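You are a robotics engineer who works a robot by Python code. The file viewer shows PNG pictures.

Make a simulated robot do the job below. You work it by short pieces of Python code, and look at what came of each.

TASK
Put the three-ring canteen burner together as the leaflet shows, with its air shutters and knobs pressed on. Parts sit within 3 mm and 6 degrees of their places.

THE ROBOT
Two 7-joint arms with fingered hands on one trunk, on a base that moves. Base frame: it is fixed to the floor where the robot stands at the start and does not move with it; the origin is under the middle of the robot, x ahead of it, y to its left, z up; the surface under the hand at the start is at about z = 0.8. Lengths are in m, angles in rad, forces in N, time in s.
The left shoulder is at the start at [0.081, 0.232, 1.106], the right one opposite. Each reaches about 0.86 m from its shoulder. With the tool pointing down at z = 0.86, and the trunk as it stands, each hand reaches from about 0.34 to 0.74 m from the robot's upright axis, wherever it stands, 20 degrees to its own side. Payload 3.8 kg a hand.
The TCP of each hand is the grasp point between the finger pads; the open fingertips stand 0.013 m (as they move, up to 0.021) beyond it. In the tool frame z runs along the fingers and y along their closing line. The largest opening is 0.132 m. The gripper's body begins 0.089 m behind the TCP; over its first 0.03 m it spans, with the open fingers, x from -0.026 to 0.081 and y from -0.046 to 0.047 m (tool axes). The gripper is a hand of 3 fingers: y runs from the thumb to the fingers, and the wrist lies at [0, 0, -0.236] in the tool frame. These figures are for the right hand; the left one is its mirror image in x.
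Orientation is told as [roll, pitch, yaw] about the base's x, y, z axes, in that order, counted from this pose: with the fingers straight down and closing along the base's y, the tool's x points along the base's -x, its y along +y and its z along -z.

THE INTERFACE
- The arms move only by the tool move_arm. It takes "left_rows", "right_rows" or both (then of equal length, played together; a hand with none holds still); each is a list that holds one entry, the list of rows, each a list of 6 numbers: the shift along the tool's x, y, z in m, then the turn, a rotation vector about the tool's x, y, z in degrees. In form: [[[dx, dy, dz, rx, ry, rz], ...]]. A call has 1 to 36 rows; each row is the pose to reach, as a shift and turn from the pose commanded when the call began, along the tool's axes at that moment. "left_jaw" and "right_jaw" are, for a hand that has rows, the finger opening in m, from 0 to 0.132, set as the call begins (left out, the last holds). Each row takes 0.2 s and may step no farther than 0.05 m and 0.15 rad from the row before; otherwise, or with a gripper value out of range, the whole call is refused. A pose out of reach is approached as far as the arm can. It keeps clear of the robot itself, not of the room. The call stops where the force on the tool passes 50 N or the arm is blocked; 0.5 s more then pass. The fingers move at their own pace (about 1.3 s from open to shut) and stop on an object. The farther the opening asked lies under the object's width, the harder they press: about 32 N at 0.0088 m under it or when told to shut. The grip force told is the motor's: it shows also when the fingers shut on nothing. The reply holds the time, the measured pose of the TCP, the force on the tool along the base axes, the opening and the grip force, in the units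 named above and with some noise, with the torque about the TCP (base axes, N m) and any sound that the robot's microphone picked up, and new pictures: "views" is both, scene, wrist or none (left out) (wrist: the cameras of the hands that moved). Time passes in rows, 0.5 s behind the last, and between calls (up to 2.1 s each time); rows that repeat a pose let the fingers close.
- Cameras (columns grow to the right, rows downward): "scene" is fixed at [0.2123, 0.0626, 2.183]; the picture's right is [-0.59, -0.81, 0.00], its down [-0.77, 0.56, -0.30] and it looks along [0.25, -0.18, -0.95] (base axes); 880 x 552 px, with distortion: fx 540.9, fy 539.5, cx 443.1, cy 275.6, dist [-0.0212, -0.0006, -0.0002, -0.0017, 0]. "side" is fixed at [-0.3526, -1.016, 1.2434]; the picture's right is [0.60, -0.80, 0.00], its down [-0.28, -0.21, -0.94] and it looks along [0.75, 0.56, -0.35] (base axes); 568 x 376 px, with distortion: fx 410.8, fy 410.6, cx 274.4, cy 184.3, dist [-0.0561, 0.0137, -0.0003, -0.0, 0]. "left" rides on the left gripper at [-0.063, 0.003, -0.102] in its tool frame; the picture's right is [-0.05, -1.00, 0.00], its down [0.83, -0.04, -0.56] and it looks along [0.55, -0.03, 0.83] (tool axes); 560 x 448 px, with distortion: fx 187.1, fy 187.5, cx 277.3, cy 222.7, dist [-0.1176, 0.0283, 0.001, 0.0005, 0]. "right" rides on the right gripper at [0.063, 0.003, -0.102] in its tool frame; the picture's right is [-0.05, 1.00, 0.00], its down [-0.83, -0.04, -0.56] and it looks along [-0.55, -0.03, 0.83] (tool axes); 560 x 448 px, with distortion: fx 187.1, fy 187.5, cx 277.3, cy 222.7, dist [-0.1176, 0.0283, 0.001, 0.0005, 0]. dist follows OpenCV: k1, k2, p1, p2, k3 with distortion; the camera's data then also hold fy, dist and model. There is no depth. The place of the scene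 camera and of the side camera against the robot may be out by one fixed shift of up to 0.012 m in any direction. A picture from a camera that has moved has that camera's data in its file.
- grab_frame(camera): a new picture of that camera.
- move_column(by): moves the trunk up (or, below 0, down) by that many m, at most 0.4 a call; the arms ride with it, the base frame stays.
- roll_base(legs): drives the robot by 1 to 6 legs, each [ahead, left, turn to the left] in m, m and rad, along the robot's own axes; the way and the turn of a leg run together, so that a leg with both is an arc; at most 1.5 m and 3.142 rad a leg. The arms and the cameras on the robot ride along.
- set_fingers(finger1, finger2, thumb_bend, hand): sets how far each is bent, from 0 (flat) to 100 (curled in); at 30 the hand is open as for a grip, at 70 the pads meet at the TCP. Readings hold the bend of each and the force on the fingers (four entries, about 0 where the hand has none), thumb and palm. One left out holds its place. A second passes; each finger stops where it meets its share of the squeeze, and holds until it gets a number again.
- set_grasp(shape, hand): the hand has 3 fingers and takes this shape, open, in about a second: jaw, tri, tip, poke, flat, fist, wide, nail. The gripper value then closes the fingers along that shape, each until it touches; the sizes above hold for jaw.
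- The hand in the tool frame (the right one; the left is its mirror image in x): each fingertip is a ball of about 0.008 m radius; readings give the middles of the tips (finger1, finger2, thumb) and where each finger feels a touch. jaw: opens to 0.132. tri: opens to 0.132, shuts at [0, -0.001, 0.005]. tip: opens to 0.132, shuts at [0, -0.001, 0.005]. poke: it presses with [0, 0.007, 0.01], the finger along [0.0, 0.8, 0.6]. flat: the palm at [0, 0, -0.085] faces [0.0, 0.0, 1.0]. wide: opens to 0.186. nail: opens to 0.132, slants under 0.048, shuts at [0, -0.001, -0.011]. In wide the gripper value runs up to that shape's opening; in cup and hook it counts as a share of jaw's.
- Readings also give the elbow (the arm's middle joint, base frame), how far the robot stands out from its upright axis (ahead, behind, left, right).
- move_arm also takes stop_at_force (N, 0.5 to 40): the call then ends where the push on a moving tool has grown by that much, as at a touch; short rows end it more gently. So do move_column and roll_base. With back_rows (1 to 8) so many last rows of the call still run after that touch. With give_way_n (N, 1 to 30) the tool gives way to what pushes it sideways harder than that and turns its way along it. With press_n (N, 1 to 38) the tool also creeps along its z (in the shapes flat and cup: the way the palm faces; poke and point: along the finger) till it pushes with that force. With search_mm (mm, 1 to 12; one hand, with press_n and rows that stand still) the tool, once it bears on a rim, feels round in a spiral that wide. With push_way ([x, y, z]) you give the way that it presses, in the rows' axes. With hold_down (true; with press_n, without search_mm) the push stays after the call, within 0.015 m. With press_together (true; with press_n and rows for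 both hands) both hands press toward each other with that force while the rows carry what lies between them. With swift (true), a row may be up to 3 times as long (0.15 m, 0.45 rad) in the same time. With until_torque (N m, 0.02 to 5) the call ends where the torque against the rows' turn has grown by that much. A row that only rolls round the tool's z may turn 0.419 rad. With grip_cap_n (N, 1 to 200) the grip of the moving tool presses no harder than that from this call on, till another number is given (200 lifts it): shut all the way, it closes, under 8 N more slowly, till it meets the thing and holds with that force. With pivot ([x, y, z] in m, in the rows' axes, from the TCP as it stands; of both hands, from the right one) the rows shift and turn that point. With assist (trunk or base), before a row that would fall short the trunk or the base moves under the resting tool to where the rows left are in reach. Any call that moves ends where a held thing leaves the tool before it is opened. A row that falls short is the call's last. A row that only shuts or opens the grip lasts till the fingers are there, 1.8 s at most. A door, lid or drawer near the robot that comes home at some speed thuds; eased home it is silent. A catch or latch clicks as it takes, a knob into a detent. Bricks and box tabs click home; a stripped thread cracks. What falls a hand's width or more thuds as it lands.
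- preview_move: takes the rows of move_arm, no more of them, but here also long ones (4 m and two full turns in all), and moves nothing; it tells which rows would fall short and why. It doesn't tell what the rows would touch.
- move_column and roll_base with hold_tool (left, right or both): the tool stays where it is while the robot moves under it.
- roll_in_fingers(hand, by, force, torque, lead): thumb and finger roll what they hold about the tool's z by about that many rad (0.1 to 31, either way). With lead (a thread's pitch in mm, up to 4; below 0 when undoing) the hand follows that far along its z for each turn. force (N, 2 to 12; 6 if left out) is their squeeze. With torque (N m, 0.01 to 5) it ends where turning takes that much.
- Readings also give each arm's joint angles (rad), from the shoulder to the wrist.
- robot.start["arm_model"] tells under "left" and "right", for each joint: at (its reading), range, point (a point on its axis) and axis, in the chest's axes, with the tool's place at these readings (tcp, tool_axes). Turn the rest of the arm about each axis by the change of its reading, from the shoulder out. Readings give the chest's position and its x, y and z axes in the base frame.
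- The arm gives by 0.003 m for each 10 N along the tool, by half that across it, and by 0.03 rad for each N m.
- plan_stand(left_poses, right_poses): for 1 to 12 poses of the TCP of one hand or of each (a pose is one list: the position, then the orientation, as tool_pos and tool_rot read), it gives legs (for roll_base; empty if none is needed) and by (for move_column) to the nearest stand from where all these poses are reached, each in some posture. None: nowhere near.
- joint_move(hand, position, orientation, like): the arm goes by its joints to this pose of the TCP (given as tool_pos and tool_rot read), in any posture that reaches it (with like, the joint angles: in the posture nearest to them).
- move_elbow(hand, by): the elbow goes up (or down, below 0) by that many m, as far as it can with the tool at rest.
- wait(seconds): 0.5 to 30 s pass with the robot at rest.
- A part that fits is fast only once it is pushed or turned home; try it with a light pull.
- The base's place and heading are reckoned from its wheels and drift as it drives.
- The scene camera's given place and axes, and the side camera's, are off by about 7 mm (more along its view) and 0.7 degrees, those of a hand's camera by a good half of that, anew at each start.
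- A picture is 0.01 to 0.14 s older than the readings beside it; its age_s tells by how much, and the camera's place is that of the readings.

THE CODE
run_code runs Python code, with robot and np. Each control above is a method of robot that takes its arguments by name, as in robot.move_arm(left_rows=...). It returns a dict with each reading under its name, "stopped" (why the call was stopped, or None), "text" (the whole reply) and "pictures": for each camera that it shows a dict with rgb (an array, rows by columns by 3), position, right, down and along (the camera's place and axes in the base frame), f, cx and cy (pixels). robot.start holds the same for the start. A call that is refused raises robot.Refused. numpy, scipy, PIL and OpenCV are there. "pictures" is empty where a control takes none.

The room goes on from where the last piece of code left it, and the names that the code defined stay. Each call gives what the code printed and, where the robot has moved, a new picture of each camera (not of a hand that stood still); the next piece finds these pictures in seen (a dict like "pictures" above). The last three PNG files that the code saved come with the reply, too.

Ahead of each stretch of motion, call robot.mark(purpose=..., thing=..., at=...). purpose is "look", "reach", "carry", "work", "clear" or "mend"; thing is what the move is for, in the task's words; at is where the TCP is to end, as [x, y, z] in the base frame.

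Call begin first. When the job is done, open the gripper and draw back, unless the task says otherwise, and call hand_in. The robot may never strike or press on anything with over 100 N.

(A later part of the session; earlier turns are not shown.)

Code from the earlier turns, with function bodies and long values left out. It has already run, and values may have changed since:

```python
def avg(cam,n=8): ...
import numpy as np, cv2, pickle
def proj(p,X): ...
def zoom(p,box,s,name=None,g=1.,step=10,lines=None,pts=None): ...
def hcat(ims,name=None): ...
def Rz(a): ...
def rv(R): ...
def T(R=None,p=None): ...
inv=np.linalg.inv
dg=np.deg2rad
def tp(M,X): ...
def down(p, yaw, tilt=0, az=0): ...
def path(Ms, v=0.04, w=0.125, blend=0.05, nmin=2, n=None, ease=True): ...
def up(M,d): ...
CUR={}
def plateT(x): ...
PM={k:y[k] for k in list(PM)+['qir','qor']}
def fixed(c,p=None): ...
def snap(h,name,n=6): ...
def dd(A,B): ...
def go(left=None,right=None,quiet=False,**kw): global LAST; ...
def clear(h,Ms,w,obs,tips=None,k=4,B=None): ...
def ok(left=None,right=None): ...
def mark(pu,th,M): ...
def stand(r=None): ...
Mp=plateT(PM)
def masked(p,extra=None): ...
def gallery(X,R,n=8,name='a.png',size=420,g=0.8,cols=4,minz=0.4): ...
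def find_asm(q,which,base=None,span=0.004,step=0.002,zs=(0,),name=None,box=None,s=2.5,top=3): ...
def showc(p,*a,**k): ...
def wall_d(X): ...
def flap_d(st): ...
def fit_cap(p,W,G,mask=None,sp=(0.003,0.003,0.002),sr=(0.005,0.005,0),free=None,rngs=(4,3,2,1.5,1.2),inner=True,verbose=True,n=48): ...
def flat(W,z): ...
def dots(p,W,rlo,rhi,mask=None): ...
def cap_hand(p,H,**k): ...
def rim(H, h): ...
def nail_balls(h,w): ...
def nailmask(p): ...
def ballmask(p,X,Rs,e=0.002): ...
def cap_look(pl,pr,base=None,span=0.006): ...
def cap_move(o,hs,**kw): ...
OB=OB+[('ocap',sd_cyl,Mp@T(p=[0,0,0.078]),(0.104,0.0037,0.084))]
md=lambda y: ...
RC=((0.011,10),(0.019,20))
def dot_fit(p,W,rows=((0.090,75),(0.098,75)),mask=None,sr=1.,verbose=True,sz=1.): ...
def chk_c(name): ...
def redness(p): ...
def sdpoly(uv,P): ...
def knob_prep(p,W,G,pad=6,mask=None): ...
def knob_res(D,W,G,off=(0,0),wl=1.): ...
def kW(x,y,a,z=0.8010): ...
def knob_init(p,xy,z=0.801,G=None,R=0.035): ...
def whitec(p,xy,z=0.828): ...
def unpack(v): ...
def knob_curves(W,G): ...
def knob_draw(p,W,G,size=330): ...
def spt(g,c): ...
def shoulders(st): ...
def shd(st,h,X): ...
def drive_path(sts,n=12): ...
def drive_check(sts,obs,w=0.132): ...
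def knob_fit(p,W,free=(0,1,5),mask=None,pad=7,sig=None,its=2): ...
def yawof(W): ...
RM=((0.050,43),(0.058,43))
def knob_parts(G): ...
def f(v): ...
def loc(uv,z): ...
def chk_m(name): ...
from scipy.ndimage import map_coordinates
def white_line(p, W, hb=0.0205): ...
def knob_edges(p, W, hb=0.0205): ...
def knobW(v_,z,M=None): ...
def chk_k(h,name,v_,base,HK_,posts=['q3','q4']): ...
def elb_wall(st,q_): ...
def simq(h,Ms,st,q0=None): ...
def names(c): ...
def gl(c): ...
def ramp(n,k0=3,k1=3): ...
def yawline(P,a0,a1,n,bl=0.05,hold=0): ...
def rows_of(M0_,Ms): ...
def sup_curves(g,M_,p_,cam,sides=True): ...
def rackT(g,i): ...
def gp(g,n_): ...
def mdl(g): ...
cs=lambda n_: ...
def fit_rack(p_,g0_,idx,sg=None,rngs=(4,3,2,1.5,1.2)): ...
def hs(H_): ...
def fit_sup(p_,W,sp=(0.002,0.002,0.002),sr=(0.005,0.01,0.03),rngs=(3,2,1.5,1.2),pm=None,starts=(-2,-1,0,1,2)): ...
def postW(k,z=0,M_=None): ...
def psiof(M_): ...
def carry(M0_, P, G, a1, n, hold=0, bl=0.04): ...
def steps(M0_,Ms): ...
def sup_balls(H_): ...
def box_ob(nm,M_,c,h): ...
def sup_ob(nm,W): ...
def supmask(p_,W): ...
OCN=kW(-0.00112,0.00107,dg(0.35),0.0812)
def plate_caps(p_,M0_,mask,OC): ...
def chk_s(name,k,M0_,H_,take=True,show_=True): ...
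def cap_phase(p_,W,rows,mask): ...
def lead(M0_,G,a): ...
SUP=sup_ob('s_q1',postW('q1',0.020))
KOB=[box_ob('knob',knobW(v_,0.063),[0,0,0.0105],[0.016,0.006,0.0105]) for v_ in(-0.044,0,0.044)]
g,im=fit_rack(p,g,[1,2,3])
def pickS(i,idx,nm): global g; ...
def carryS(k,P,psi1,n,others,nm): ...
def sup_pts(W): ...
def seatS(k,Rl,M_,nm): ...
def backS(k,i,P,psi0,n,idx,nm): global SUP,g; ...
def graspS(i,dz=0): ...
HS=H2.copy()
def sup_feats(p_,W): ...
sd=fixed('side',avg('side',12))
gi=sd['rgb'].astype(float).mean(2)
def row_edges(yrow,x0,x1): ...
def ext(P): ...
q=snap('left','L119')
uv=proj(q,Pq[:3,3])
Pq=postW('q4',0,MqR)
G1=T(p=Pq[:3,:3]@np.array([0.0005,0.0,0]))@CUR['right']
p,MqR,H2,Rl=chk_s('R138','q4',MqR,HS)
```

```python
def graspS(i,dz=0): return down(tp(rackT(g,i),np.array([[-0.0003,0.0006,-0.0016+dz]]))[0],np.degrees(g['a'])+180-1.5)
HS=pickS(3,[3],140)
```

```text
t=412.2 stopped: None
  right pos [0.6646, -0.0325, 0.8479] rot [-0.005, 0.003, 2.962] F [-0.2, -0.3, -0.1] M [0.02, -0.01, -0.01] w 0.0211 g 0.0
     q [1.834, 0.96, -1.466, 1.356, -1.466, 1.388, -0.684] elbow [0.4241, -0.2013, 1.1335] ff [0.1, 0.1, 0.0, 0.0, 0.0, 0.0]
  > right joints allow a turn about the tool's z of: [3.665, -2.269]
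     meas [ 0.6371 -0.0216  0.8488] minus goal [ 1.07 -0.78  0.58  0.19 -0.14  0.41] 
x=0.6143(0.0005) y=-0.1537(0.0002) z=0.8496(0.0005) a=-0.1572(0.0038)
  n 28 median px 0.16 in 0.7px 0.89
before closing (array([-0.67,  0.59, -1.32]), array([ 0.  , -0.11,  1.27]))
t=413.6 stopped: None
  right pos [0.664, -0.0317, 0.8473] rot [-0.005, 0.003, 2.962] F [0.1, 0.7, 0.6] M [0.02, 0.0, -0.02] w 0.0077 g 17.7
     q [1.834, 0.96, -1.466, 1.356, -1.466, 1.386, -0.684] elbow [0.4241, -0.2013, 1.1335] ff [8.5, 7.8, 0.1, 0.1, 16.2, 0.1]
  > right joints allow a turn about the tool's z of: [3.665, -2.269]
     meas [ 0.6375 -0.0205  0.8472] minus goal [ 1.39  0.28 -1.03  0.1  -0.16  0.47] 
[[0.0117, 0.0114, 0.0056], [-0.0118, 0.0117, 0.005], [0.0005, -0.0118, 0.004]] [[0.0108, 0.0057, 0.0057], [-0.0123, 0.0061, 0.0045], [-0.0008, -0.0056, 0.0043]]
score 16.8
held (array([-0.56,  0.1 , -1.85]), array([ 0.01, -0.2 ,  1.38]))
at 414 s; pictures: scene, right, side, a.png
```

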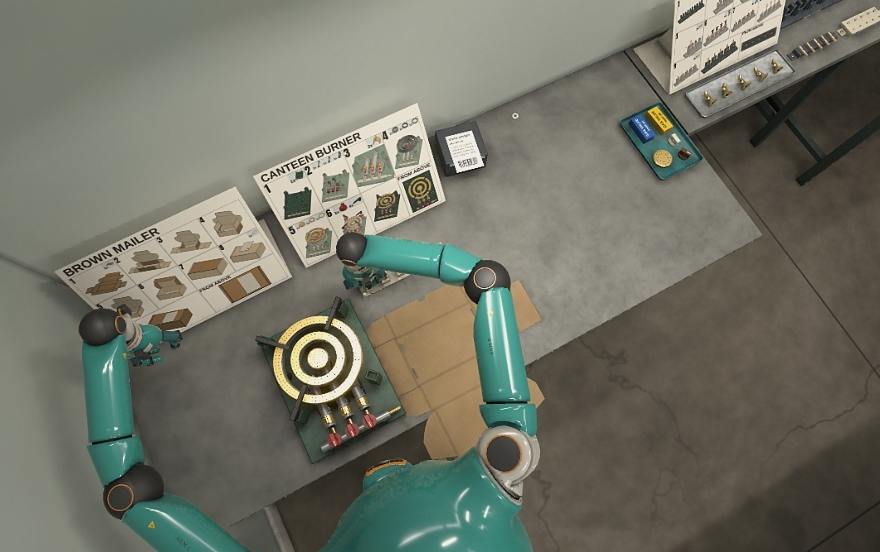

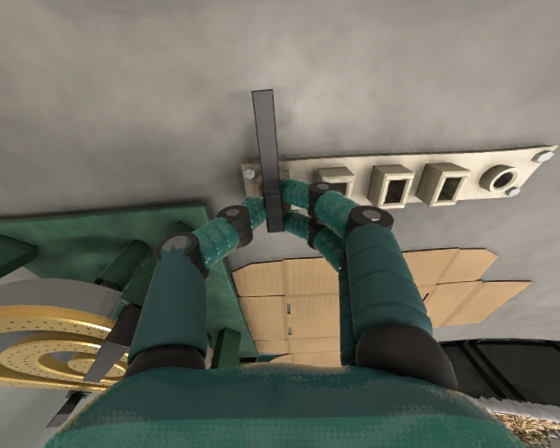

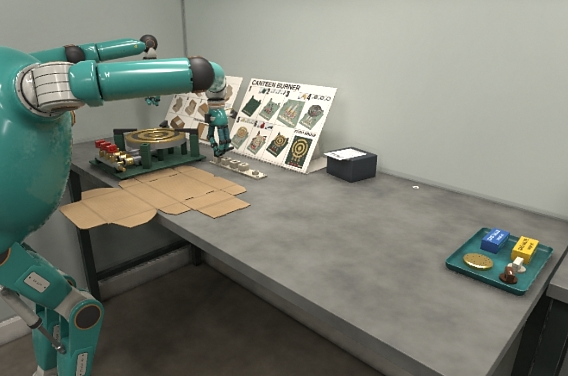

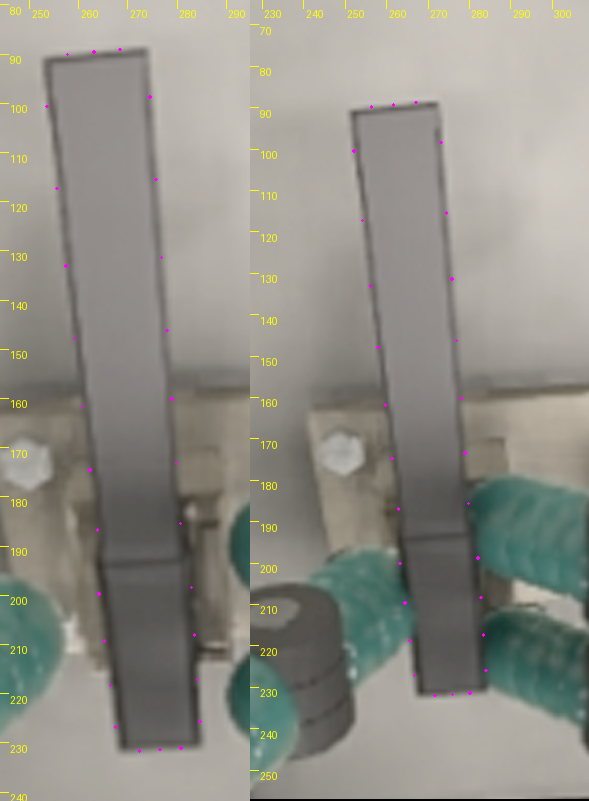

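```python
rr=carryS('q3',[[0.622,-0.025,0.945],[0.53,0.01,0.975],[0.44,0.085,0.972]],216,13,[],142)
p,MqR,H2,Rl=chk_s('R142','q3',T(p=[0.001,0.0015,0])@Mp,HS)
```

```text
(np.float64(0.029), np.float64(0.088)) (array([ 2.0227,  1.0243, -1.3423,  2.1926, -1.3628,  1.486 , -0.6472]), np.float64(0.1), None) [('s_q1', 28.8), ('q3', 29.7), ('ocap', 33.2), ('q1', 37.0)] [('q3', 40.6), ('ocap', 41.7), ('out', 47.9), ('s_q1', 57.4)]
every row is in reach
t=417.5 stopped: None
  right pos [0.4515, 0.0913, 0.9397] rot [-0.003, -0.005, -2.539] F [0.0, -0.2, -1.4] M [-0.01, 0.01, -0.03] w 0.0076 g 17.6
     q [2.007, 1.03, -1.328, 2.194, -1.363, 1.494, -0.649] elbow [0.4122, -0.2024, 1.1916] ff [8.0, 7.7, 0.0, 0.0, 15.7, 0.0]
  > right joints allow a turn about the tool's z of: [3.665, -2.269]
     meas [0.4238 0.1006 0.9401] minus goal [-1.   -0.99  0.03  0.08  0.17 -0.05] 
score 15.3
dots 57 median px 0.05
in tool [-1.03  0.09 -1.26] [ 0.01 -0.15  1.11] | plate shift [ 3.    2.15  0.86 -0.29 -0.4   0.14]
top in post frame [-2.15 -0.   43.41] tenon end [-2.27  0.31  5.41] rot [ 0.47  0.19 -0.41]
at 418 s; pictures: scene, right, side, a.png
```

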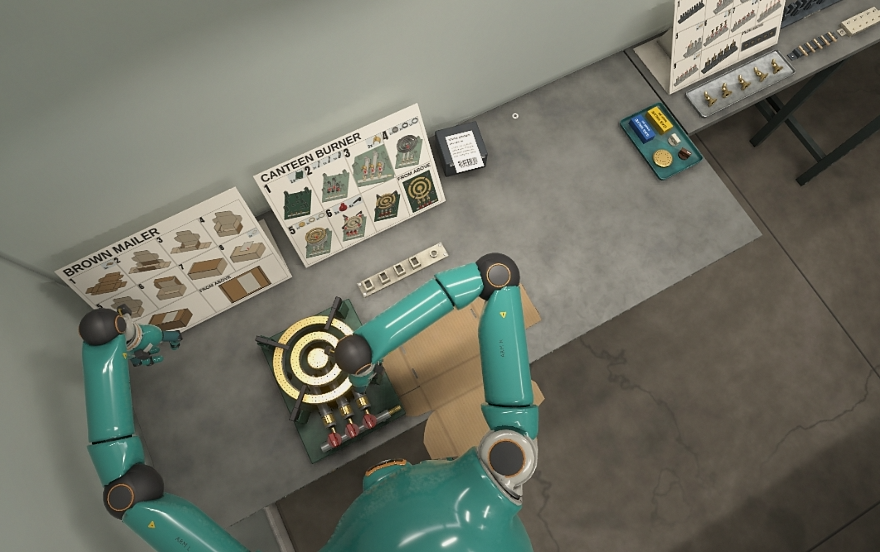

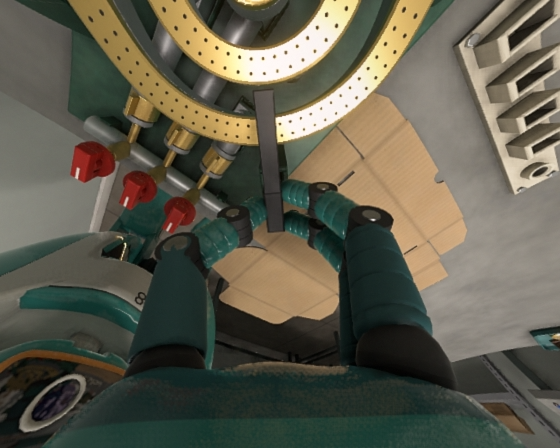

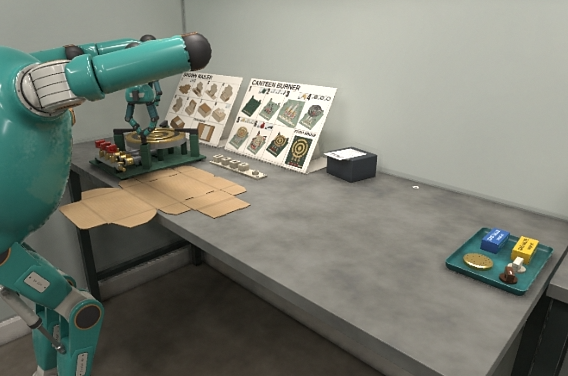

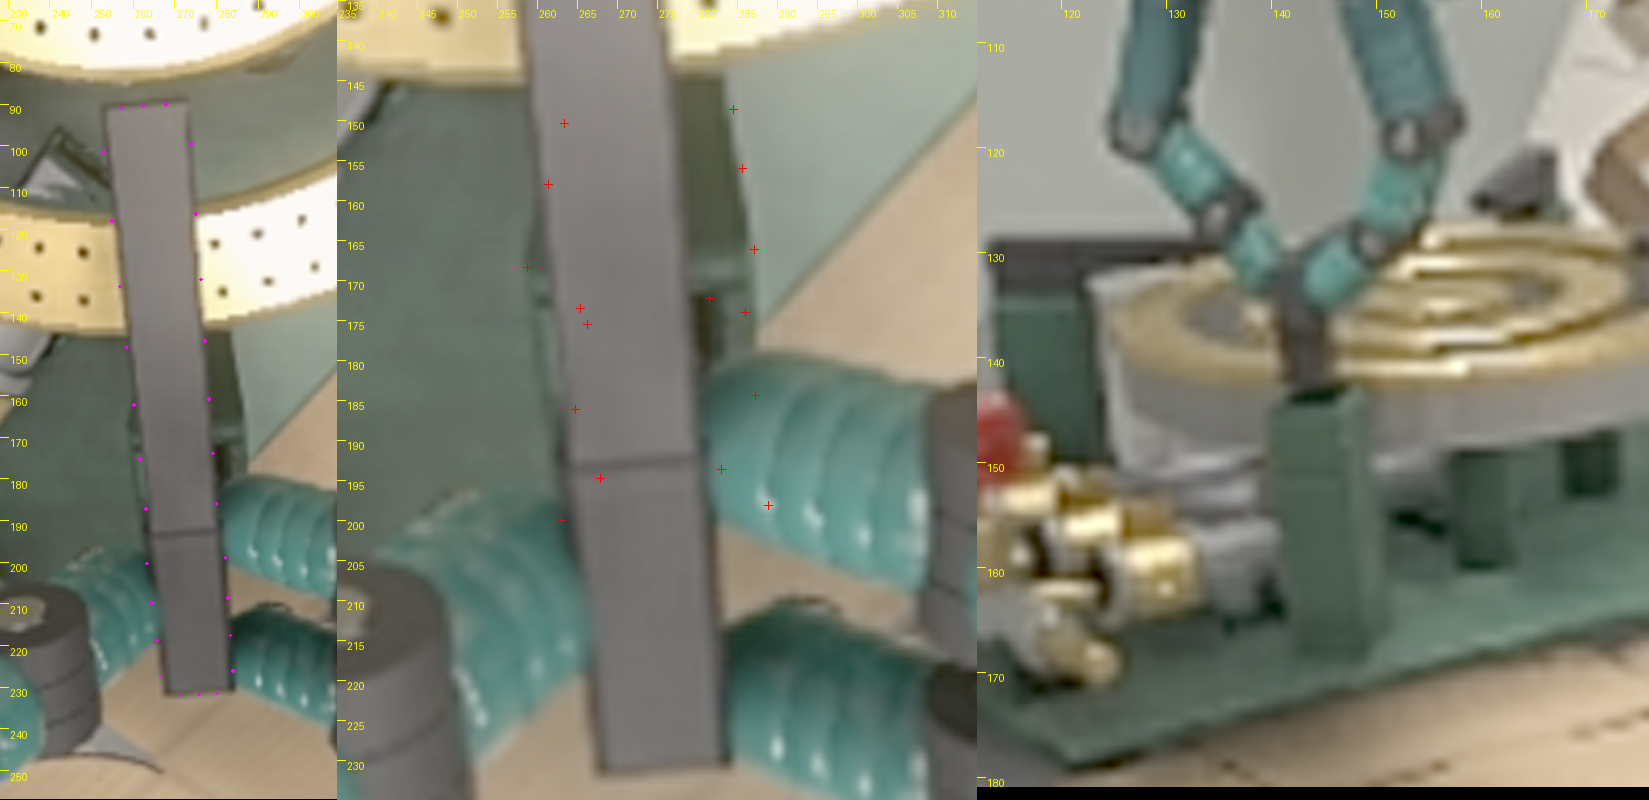

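```python
Rl=T(p=[0.00025,0,0.0003])@Rl
def seatS(k,Rl,M_,nm):
    Pq=postW(k,0,M_); te=tp(Rl,np.array([[0,0,-0.038]]))[0]; yaw=np.degrees(rv(Rl[:3,:3]))[2]
    G1=T(p=-Pq[:3,:3]@np.r_[te[:2]*0.92,0])@CUR['right']; G1=T(Rz(dg(-yaw))@G1[:3,:3],G1[:3,3])
    gap=te[2]; tot=Rl[2,3]-0.020
    zs=[max(gap-0.003,0)*0.5,max(gap-0.002,0.0005),gap+0.001,gap+0.004,gap+0.0075,gap+0.011,tot-0.004,tot-0.002,tot,tot+0.002,tot+0.004,tot+0.006]
    r=go(right=[up(G1,-z) for z in zs],stop_at_force=9)
    return chk_s('R%d'%nm,k,M_,HS)
p,MqR,H2,Rl=seatS('q3',Rl,MqR,143)
```

```text
t=420.5 stopped: stopped in row 12 (right hand): the force on the tool changed by as much as was asked; the commanded pose now lies on the row's line, as far along as the tool got
  right pos [0.4548, 0.0921, 0.9161] rot [-0.001, -0.002, -2.532] F [0.0, 0.6, 0.9] M [0.01, -0.01, -0.02] w 0.0076 g 17.6
     q [1.955, 1.007, -1.368, 2.194, -1.44, 1.456, -0.653] elbow [0.4149, -0.2043, 1.182] ff [8.9, 8.2, 0.0, 0.1, 17.0, 0.0]
  > right joints allow a turn about the tool's z of: [3.665, -2.269]
  > stopped in row 12 (right hand): the force on the tool changed by as much as was asked; the commanded pose now lies on the row's line, as far along as the tool got
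     meas [0.4266 0.1022 0.9155] minus goal [ 0.17 -0.25  5.19  0.08  0.04 -0.  ] RESYNC
score 16.0
dots 53 median px 0.04
in tool [-1.06  0.   -1.38] [ 0.01 -0.15  0.77] | plate shift [ 1.64  1.58 -0.17 -0.16 -0.15  0.06]
top in post frame [ 0.82 -0.41 19.74] tenon end [  0.79  -0.21 -18.26] rot [ 0.3   0.05 -0.26]
at 421 s; pictures: scene, right, side, a.png
```

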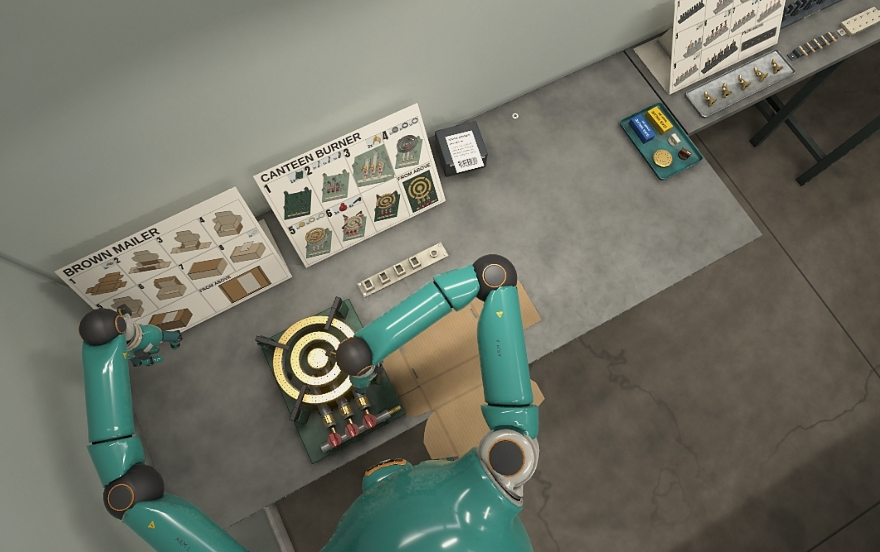

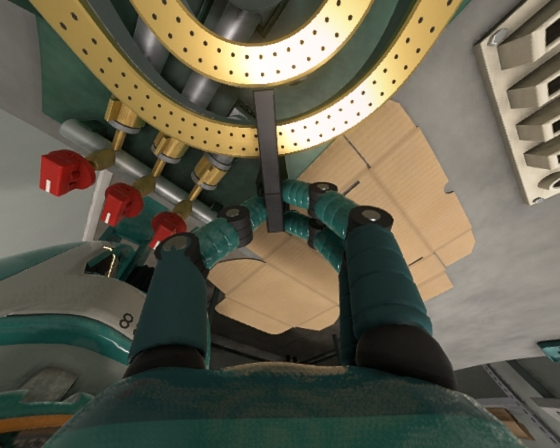

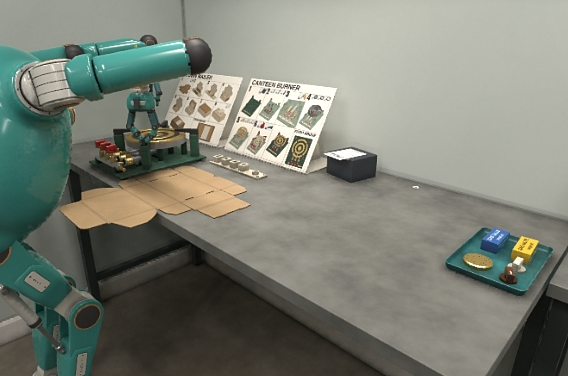

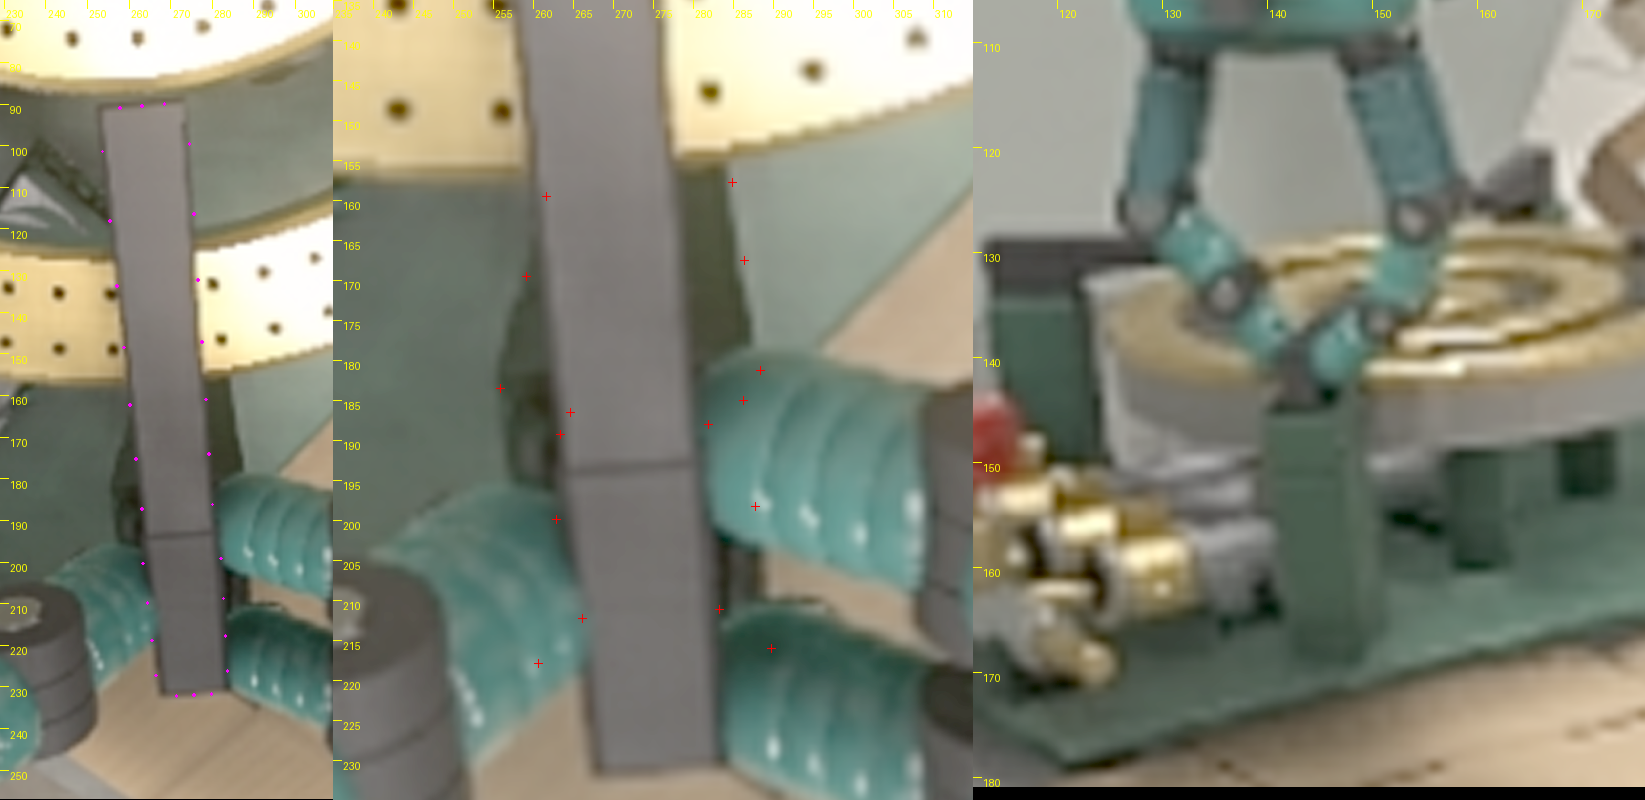

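```python
SUP=SUP+sup_ob('s_q3',postW('q3',0.020)); Rcur=CUR['right']
E_=down([0.455,0.075,1.075],psiof(Rcur))
prr=[Rcur]+[up(Rcur,z) for z in(0.004,0.014,0.030)]; rr=prr+path([prr[-1],up(Rcur,0.07),E_],v=0.035)
print(steps(Rcur,rr),simq('right',rr,stand()),clear('right',rr[3:],0.05,OB+KOB+SUP)); ok(right=rr)
mark('clear','black pan support',E_)
r=go(right=rr,right_jaw=0.06,grip_cap_n=200)
p=snap('right','R144',10); q=snap('left','L120',10); sc=fixed('scene',avg('scene',10)); sd=fixed('side',avg('side',10))
zoom(p,(110,0,470,260),4.5,name='a.png',g=0.8)
hcat([zoom(sc,(240,280,420,475),5,g=0.8),zoom(sd,(80,110,220,190),7,g=0.8)],'b.png')
```

```text
(np.float64(0.034), np.float64(0.001)) (array([ 2.1911,  1.1085, -1.1998,  1.9587, -1.1113,  1.7254, -0.8625]), np.float64(0.0), None) [('s_q3', 27.3), ('ocap', 39.0), ('q3', 40.1), ('out', 45.6)]
every row is in reach
t=424.0 stopped: None
  right pos [0.4829, 0.0652, 1.076] rot [-0.003, -0.002, -2.532] F [0.1, 0.6, 0.3] M [-0.01, 0.0, 0.0] w 0.0594 g 0.1
     q [2.162, 1.096, -1.164, 1.95, -1.122, 1.747, -0.857] elbow [0.3858, -0.2105, 1.2476] ff [0.0, 0.0, 0.0, 0.0, 0.1, 0.1]
  > right joints allow a turn about the tool's z of: [4.189, -2.269]
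     meas [0.4556 0.0756 1.0756] minus goal [ 0.57  0.59  0.59  0.15  0.16 -0.02]
at 424 s; pictures: scene, right, side, a.png, b.png
```

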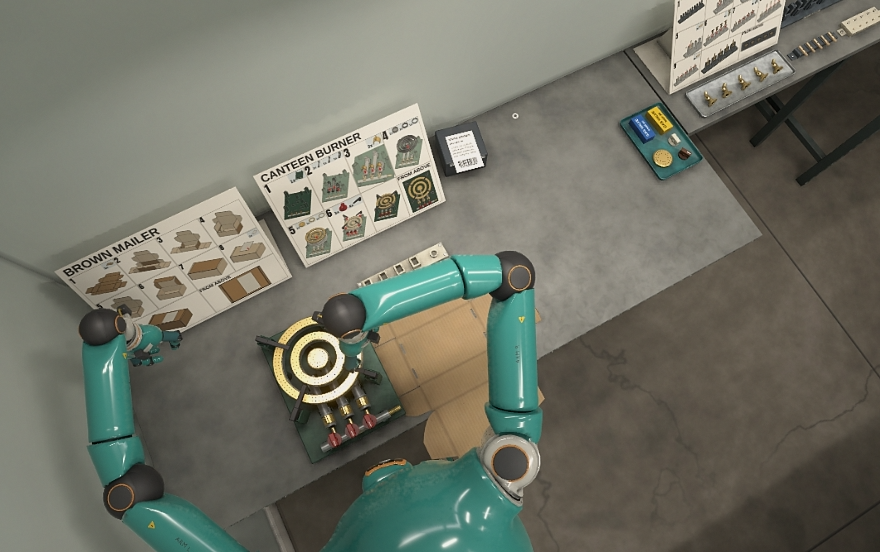

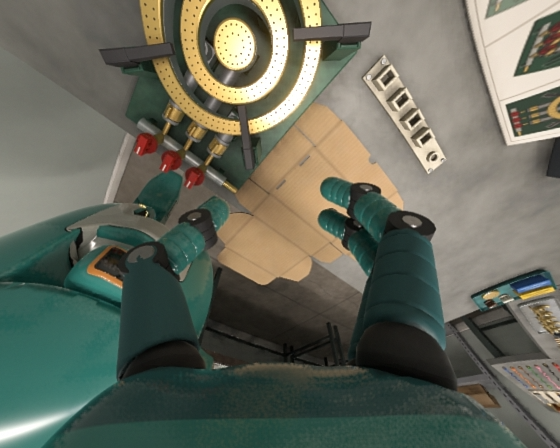

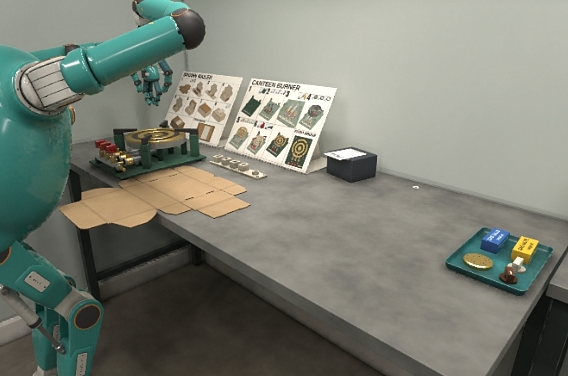

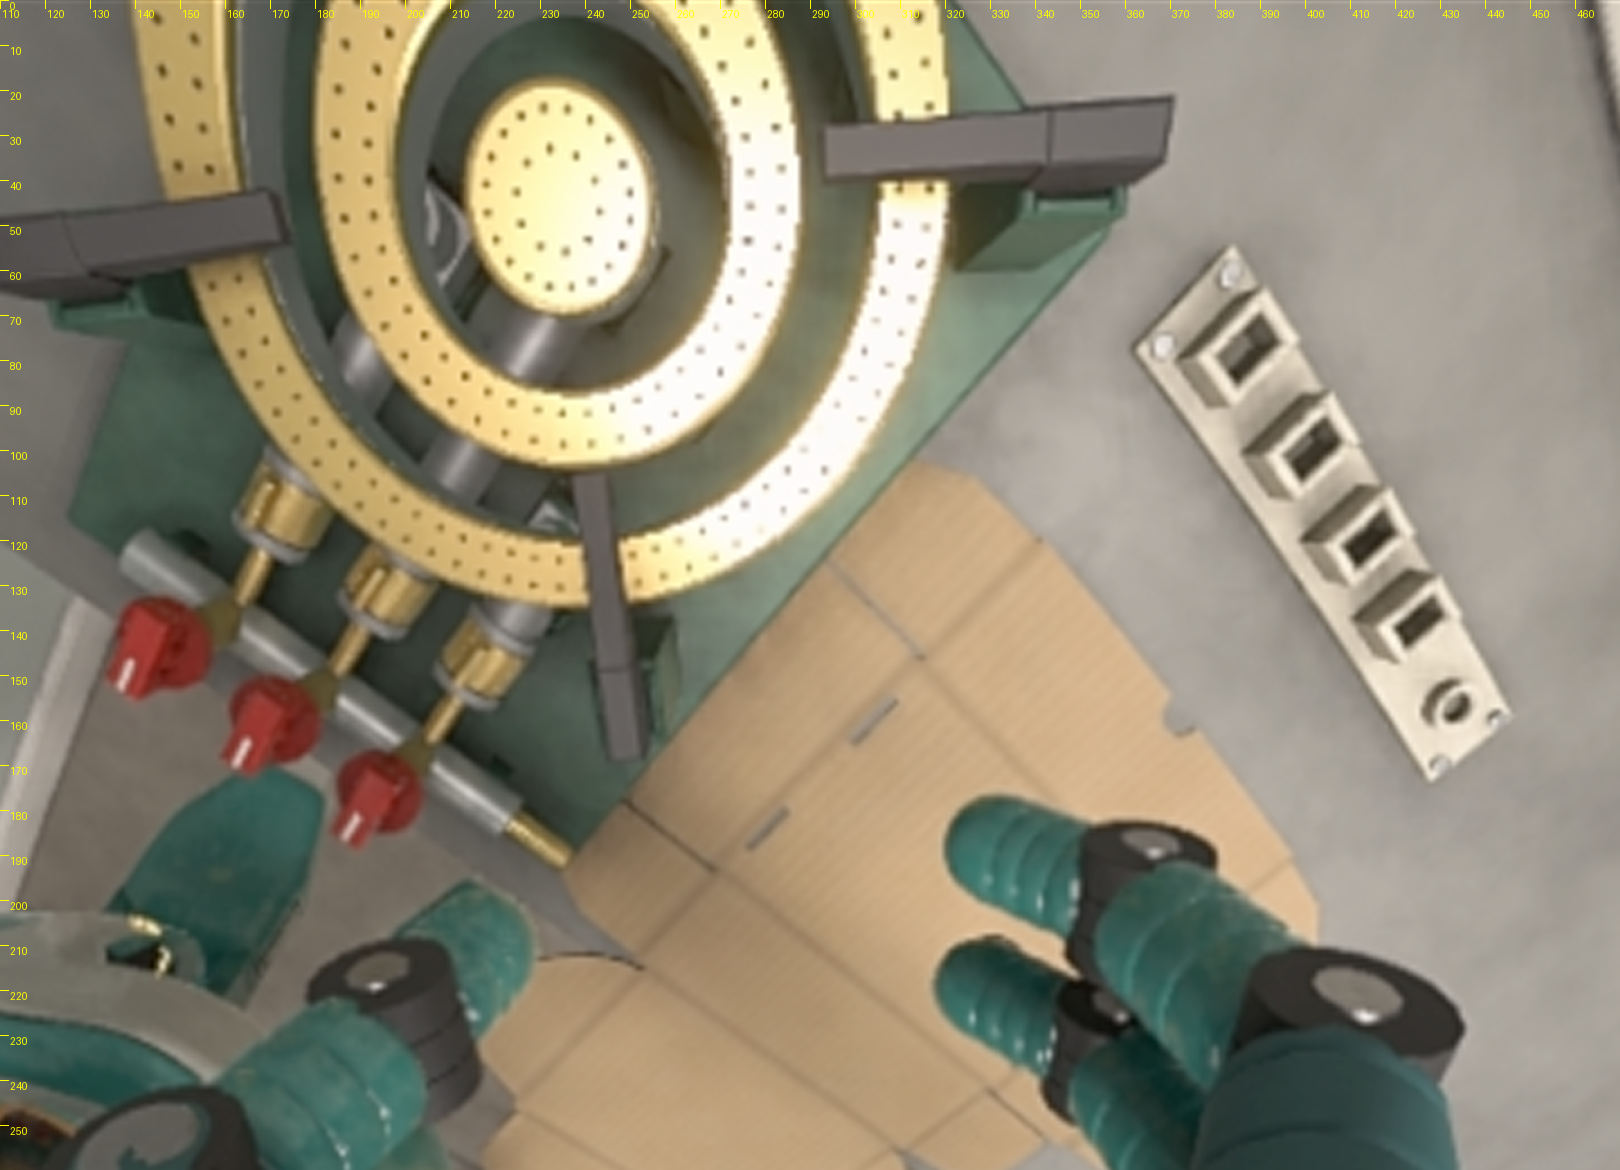

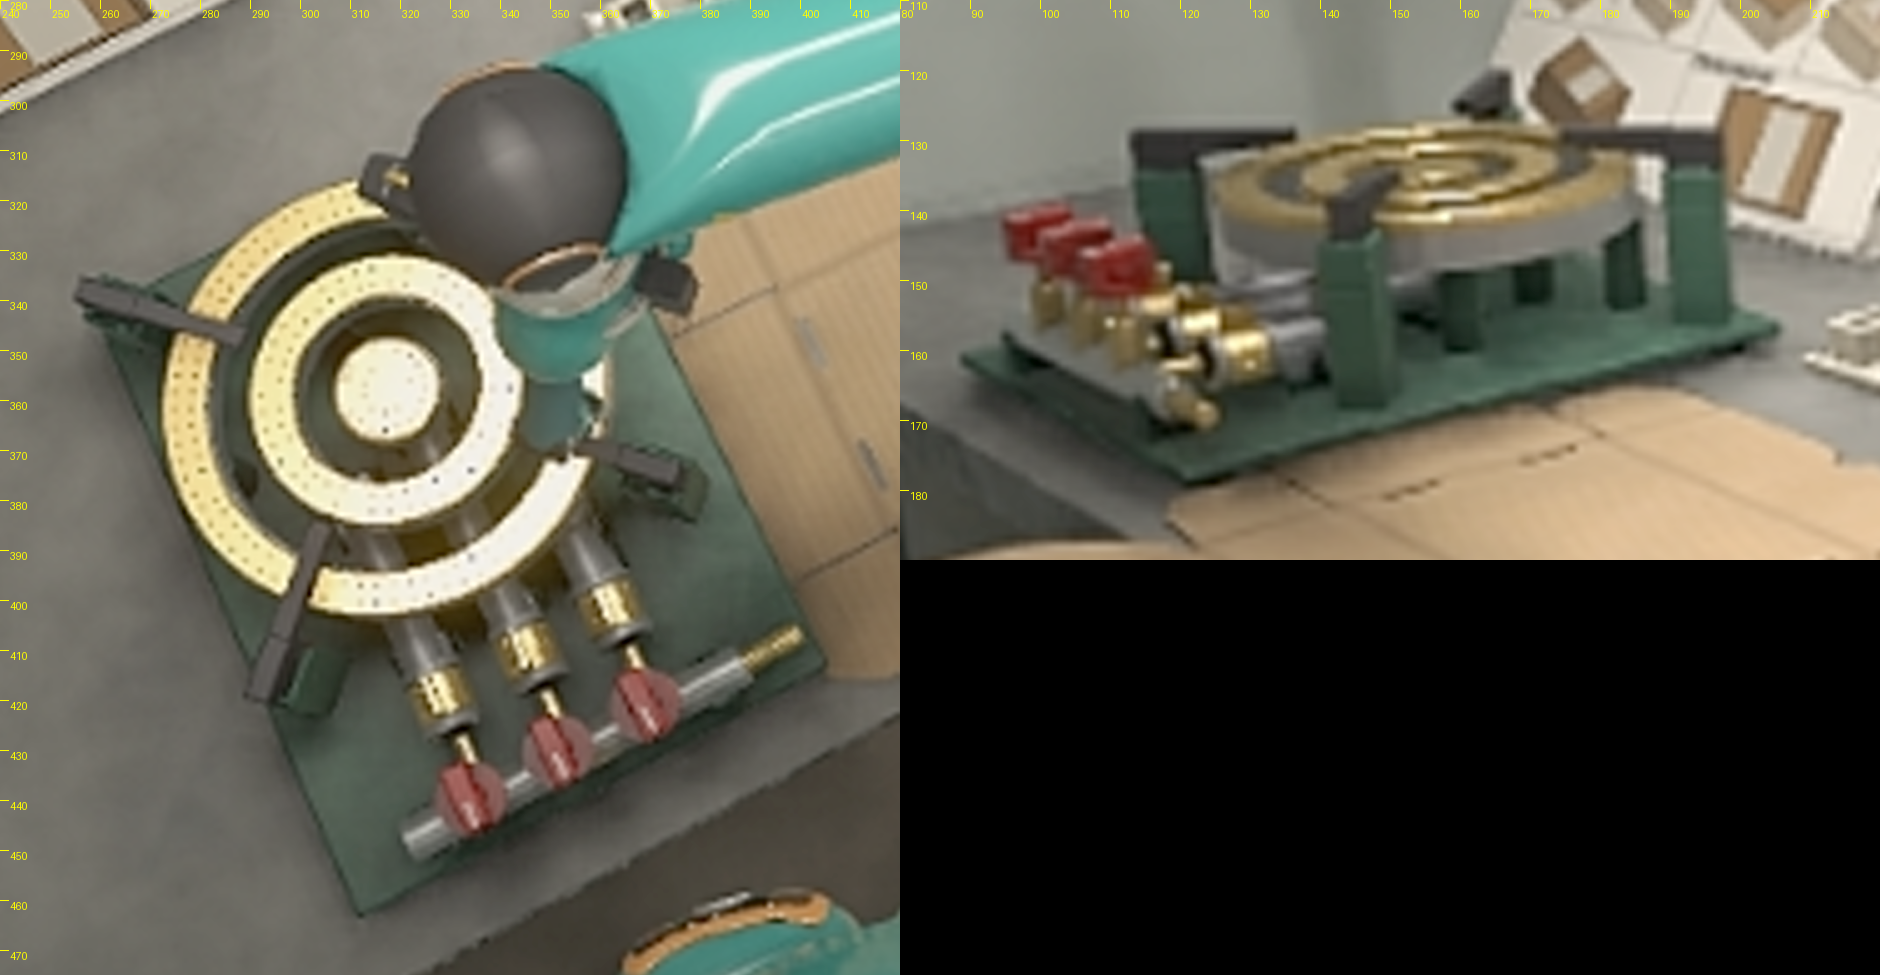

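```python
mm=masked(p)['mask'].copy()
for k in('q1','q3','q4'): mm|=supmask(p,postW(k,0.02))
Mf=plate_caps(p,T(p=[0.001,0.001,0])@Mp,mm,OCN); print('plate',dd(Mf,Mp))
for nm,rows,ro in(('middle cap',RM,0),('centre cap',RC,0)):
    W=dot_fit(p,Mf@T(p=[0,0,0.0812]),rows,mm,sr=0.3,sz=0.3,verbose=False); Rl=inv(Mf)@W; print(nm,(Rl[:3,3]*1e3).round(1),'tilt',np.degrees(np.arccos(Rl[2,2])).round(1))
for k in('q1','q3','q4'):
    W,_=fit_sup(p,postW(k,0.02,Mf),sr=(0.02,0.03,0.03)); Rl=inv(postW(k,0,Mf))@W; print(k,(Rl[:3,3]*1e3).round(1),np.degrees(rv(Rl[:3,:3])).round(1))
y_,_=find_asm(masked(q),['q2'],base=dict(PM),span=0.002); M_=plateT(y_)
W,im=fit_sup(q,postW('q2',0.02,M_),sr=(0.02,0.03,0.03)); Rl=inv(postW('q2',0,M_))@W; print('q2',(Rl[:3,3]*1e3).round(1),np.degrees(rv(Rl[:3,:3])).round(1))
for v_ in(-0.044,0,0.044):
    W=white_line(p,knobW(v_,0.063,Mf)); Rl=inv(Mf)@W; print('knob',(Rl[:3,3]*1e3).round(1),round(yawof(Rl),1))
im.save('b.png')
gallery(np.array([0.775,-0.25,0.86]),0.075,4,'a.png',size=800,cols=2,g=1.0)
```

```text
dots 69 median px 0.07
plate [ 2.51  0.32 -0.7  -0.33 -0.24  0.03]
middle cap [-0.2 -0.2 81.4] tilt 0.4
centre cap [-0.7  0.  81.3] tilt 0.5
score 30.6
q1 [ 0.   0.1 20. ] [ 0.5 -0.4  0.1]
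score 24.2
q3 [ 1.5 -0.8 18.8] [ 0.2 -0.2  0.7]
score 32.9
q4 [-0.3  0.  20.3] [-0.3 -0.4  0.1]
[(15, [2.66, -2.33, -0.19, -0.01, 0.02, -0.06]), (15, [-0.01, 0.34, 0.3, 0.01, -0.02, -0.13]), (14, [-0.92, -0.66, -0.48, -0.02, 0.01, -0.14])]
score 26.8
q2 [ 0.1 -2.5 18.9] [-0.3 -0.4 -0.2]
knob [-186.2  -43.8   63. ] 178.9
knob [-186.4    0.4   63. ] 180.0
knob [-186.7   44.5   63. ] 179.7
at 424 s; pictures: b.png, a.png
```

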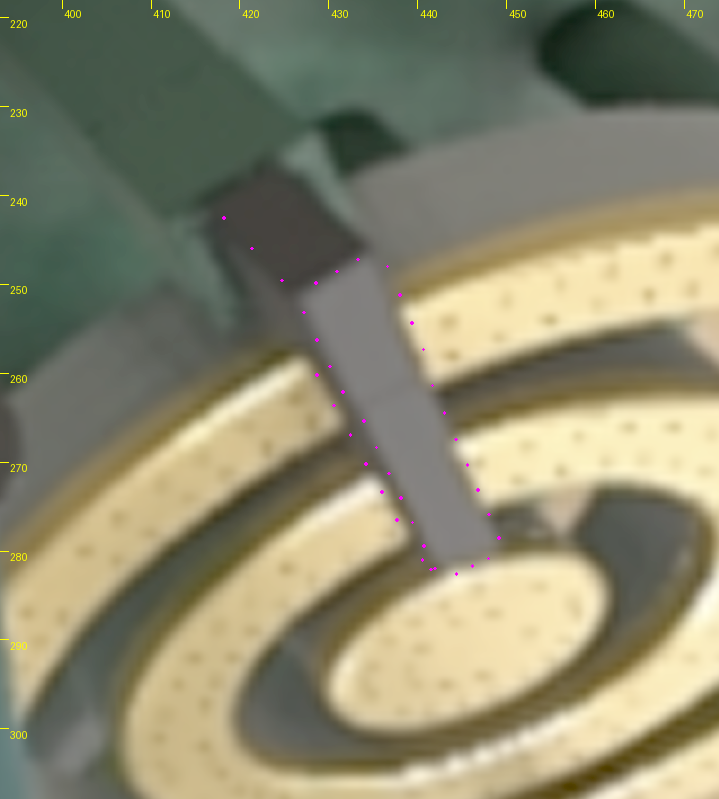

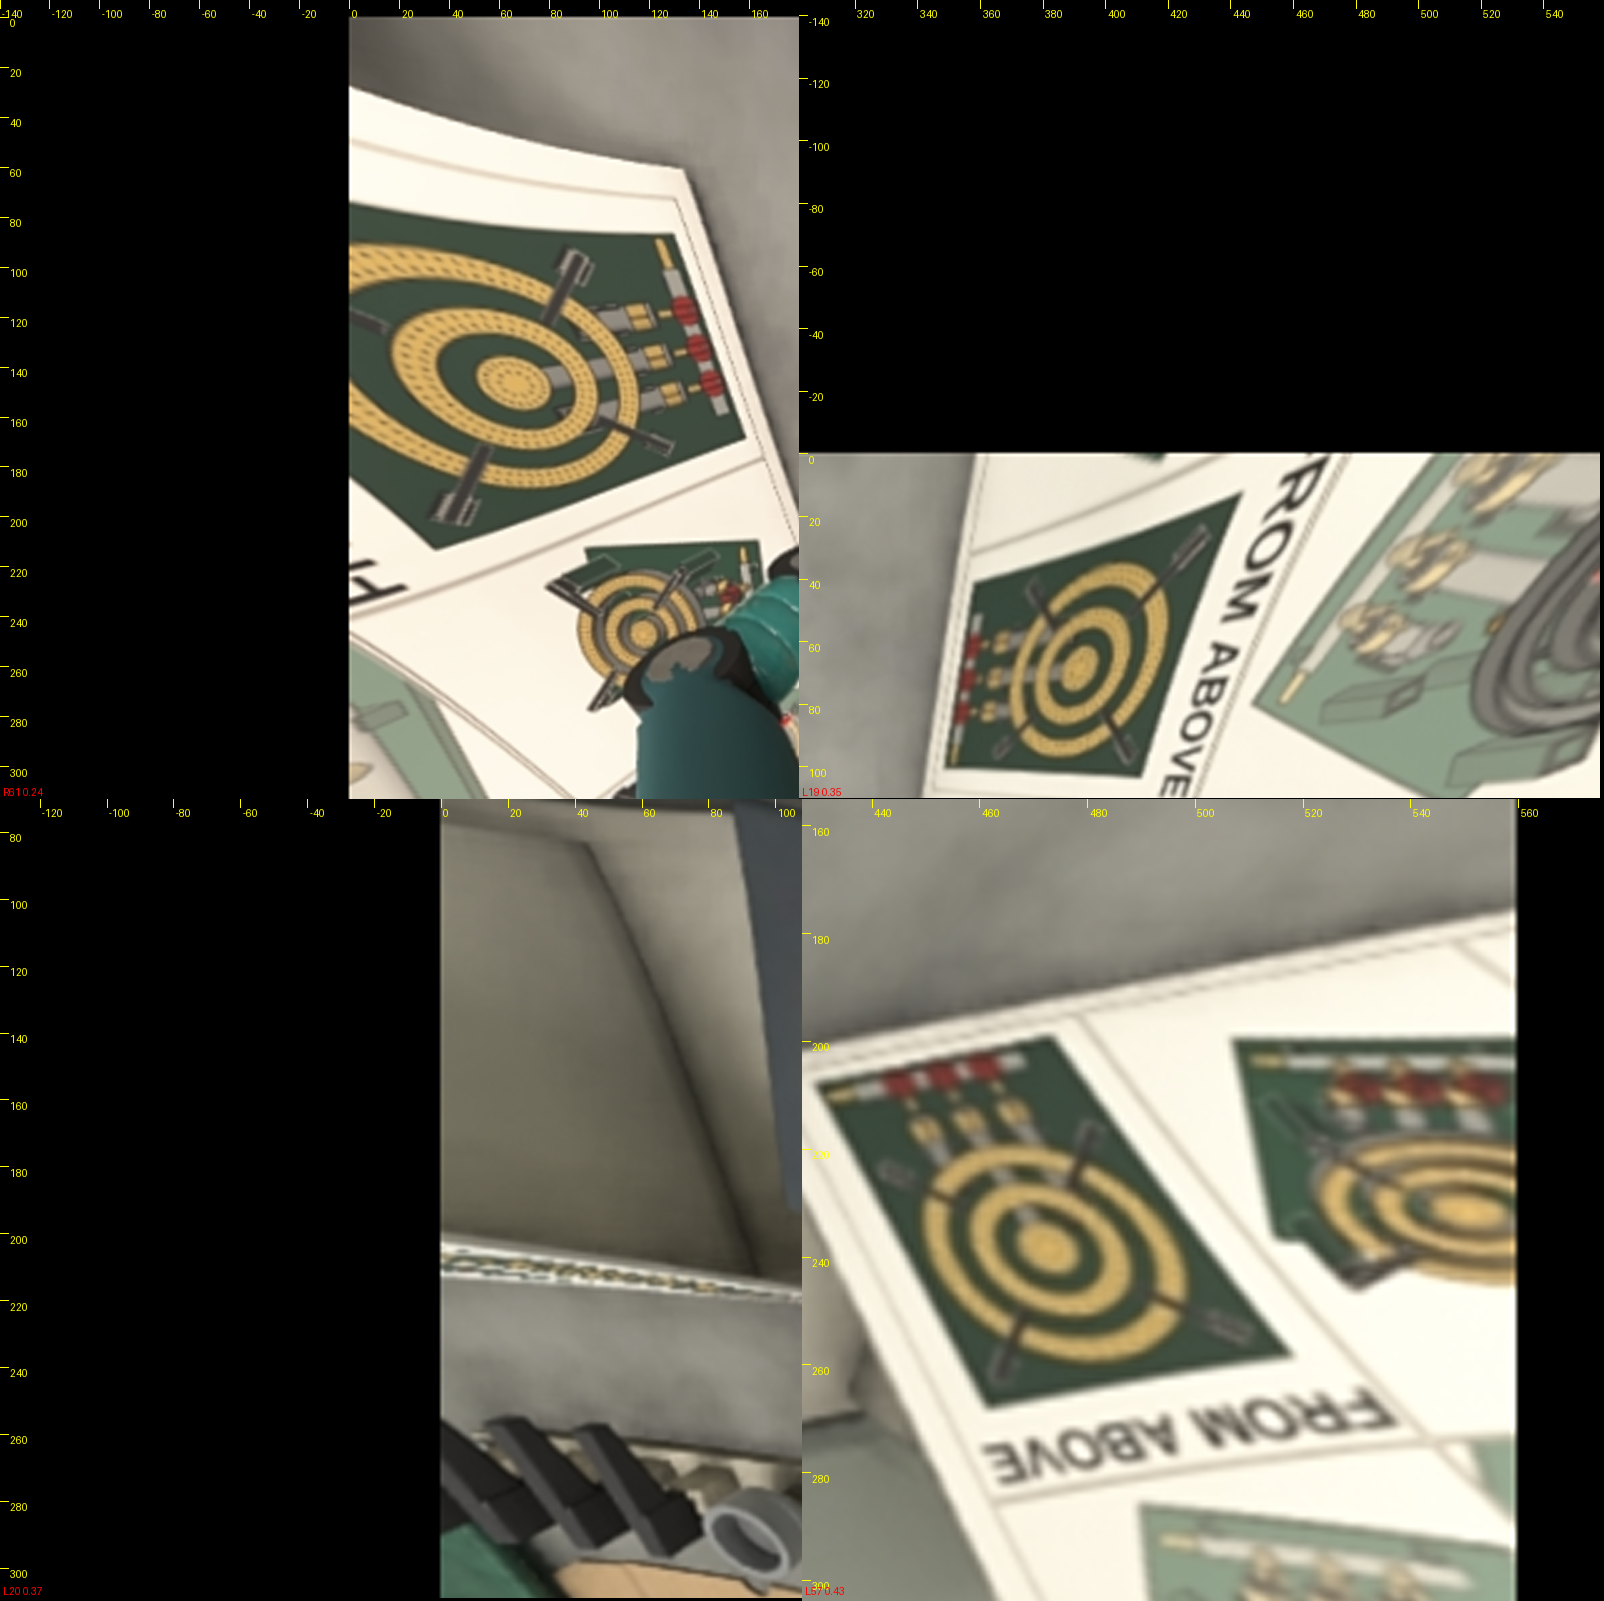

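Request:
hand_in()

```text
Handed in.
```

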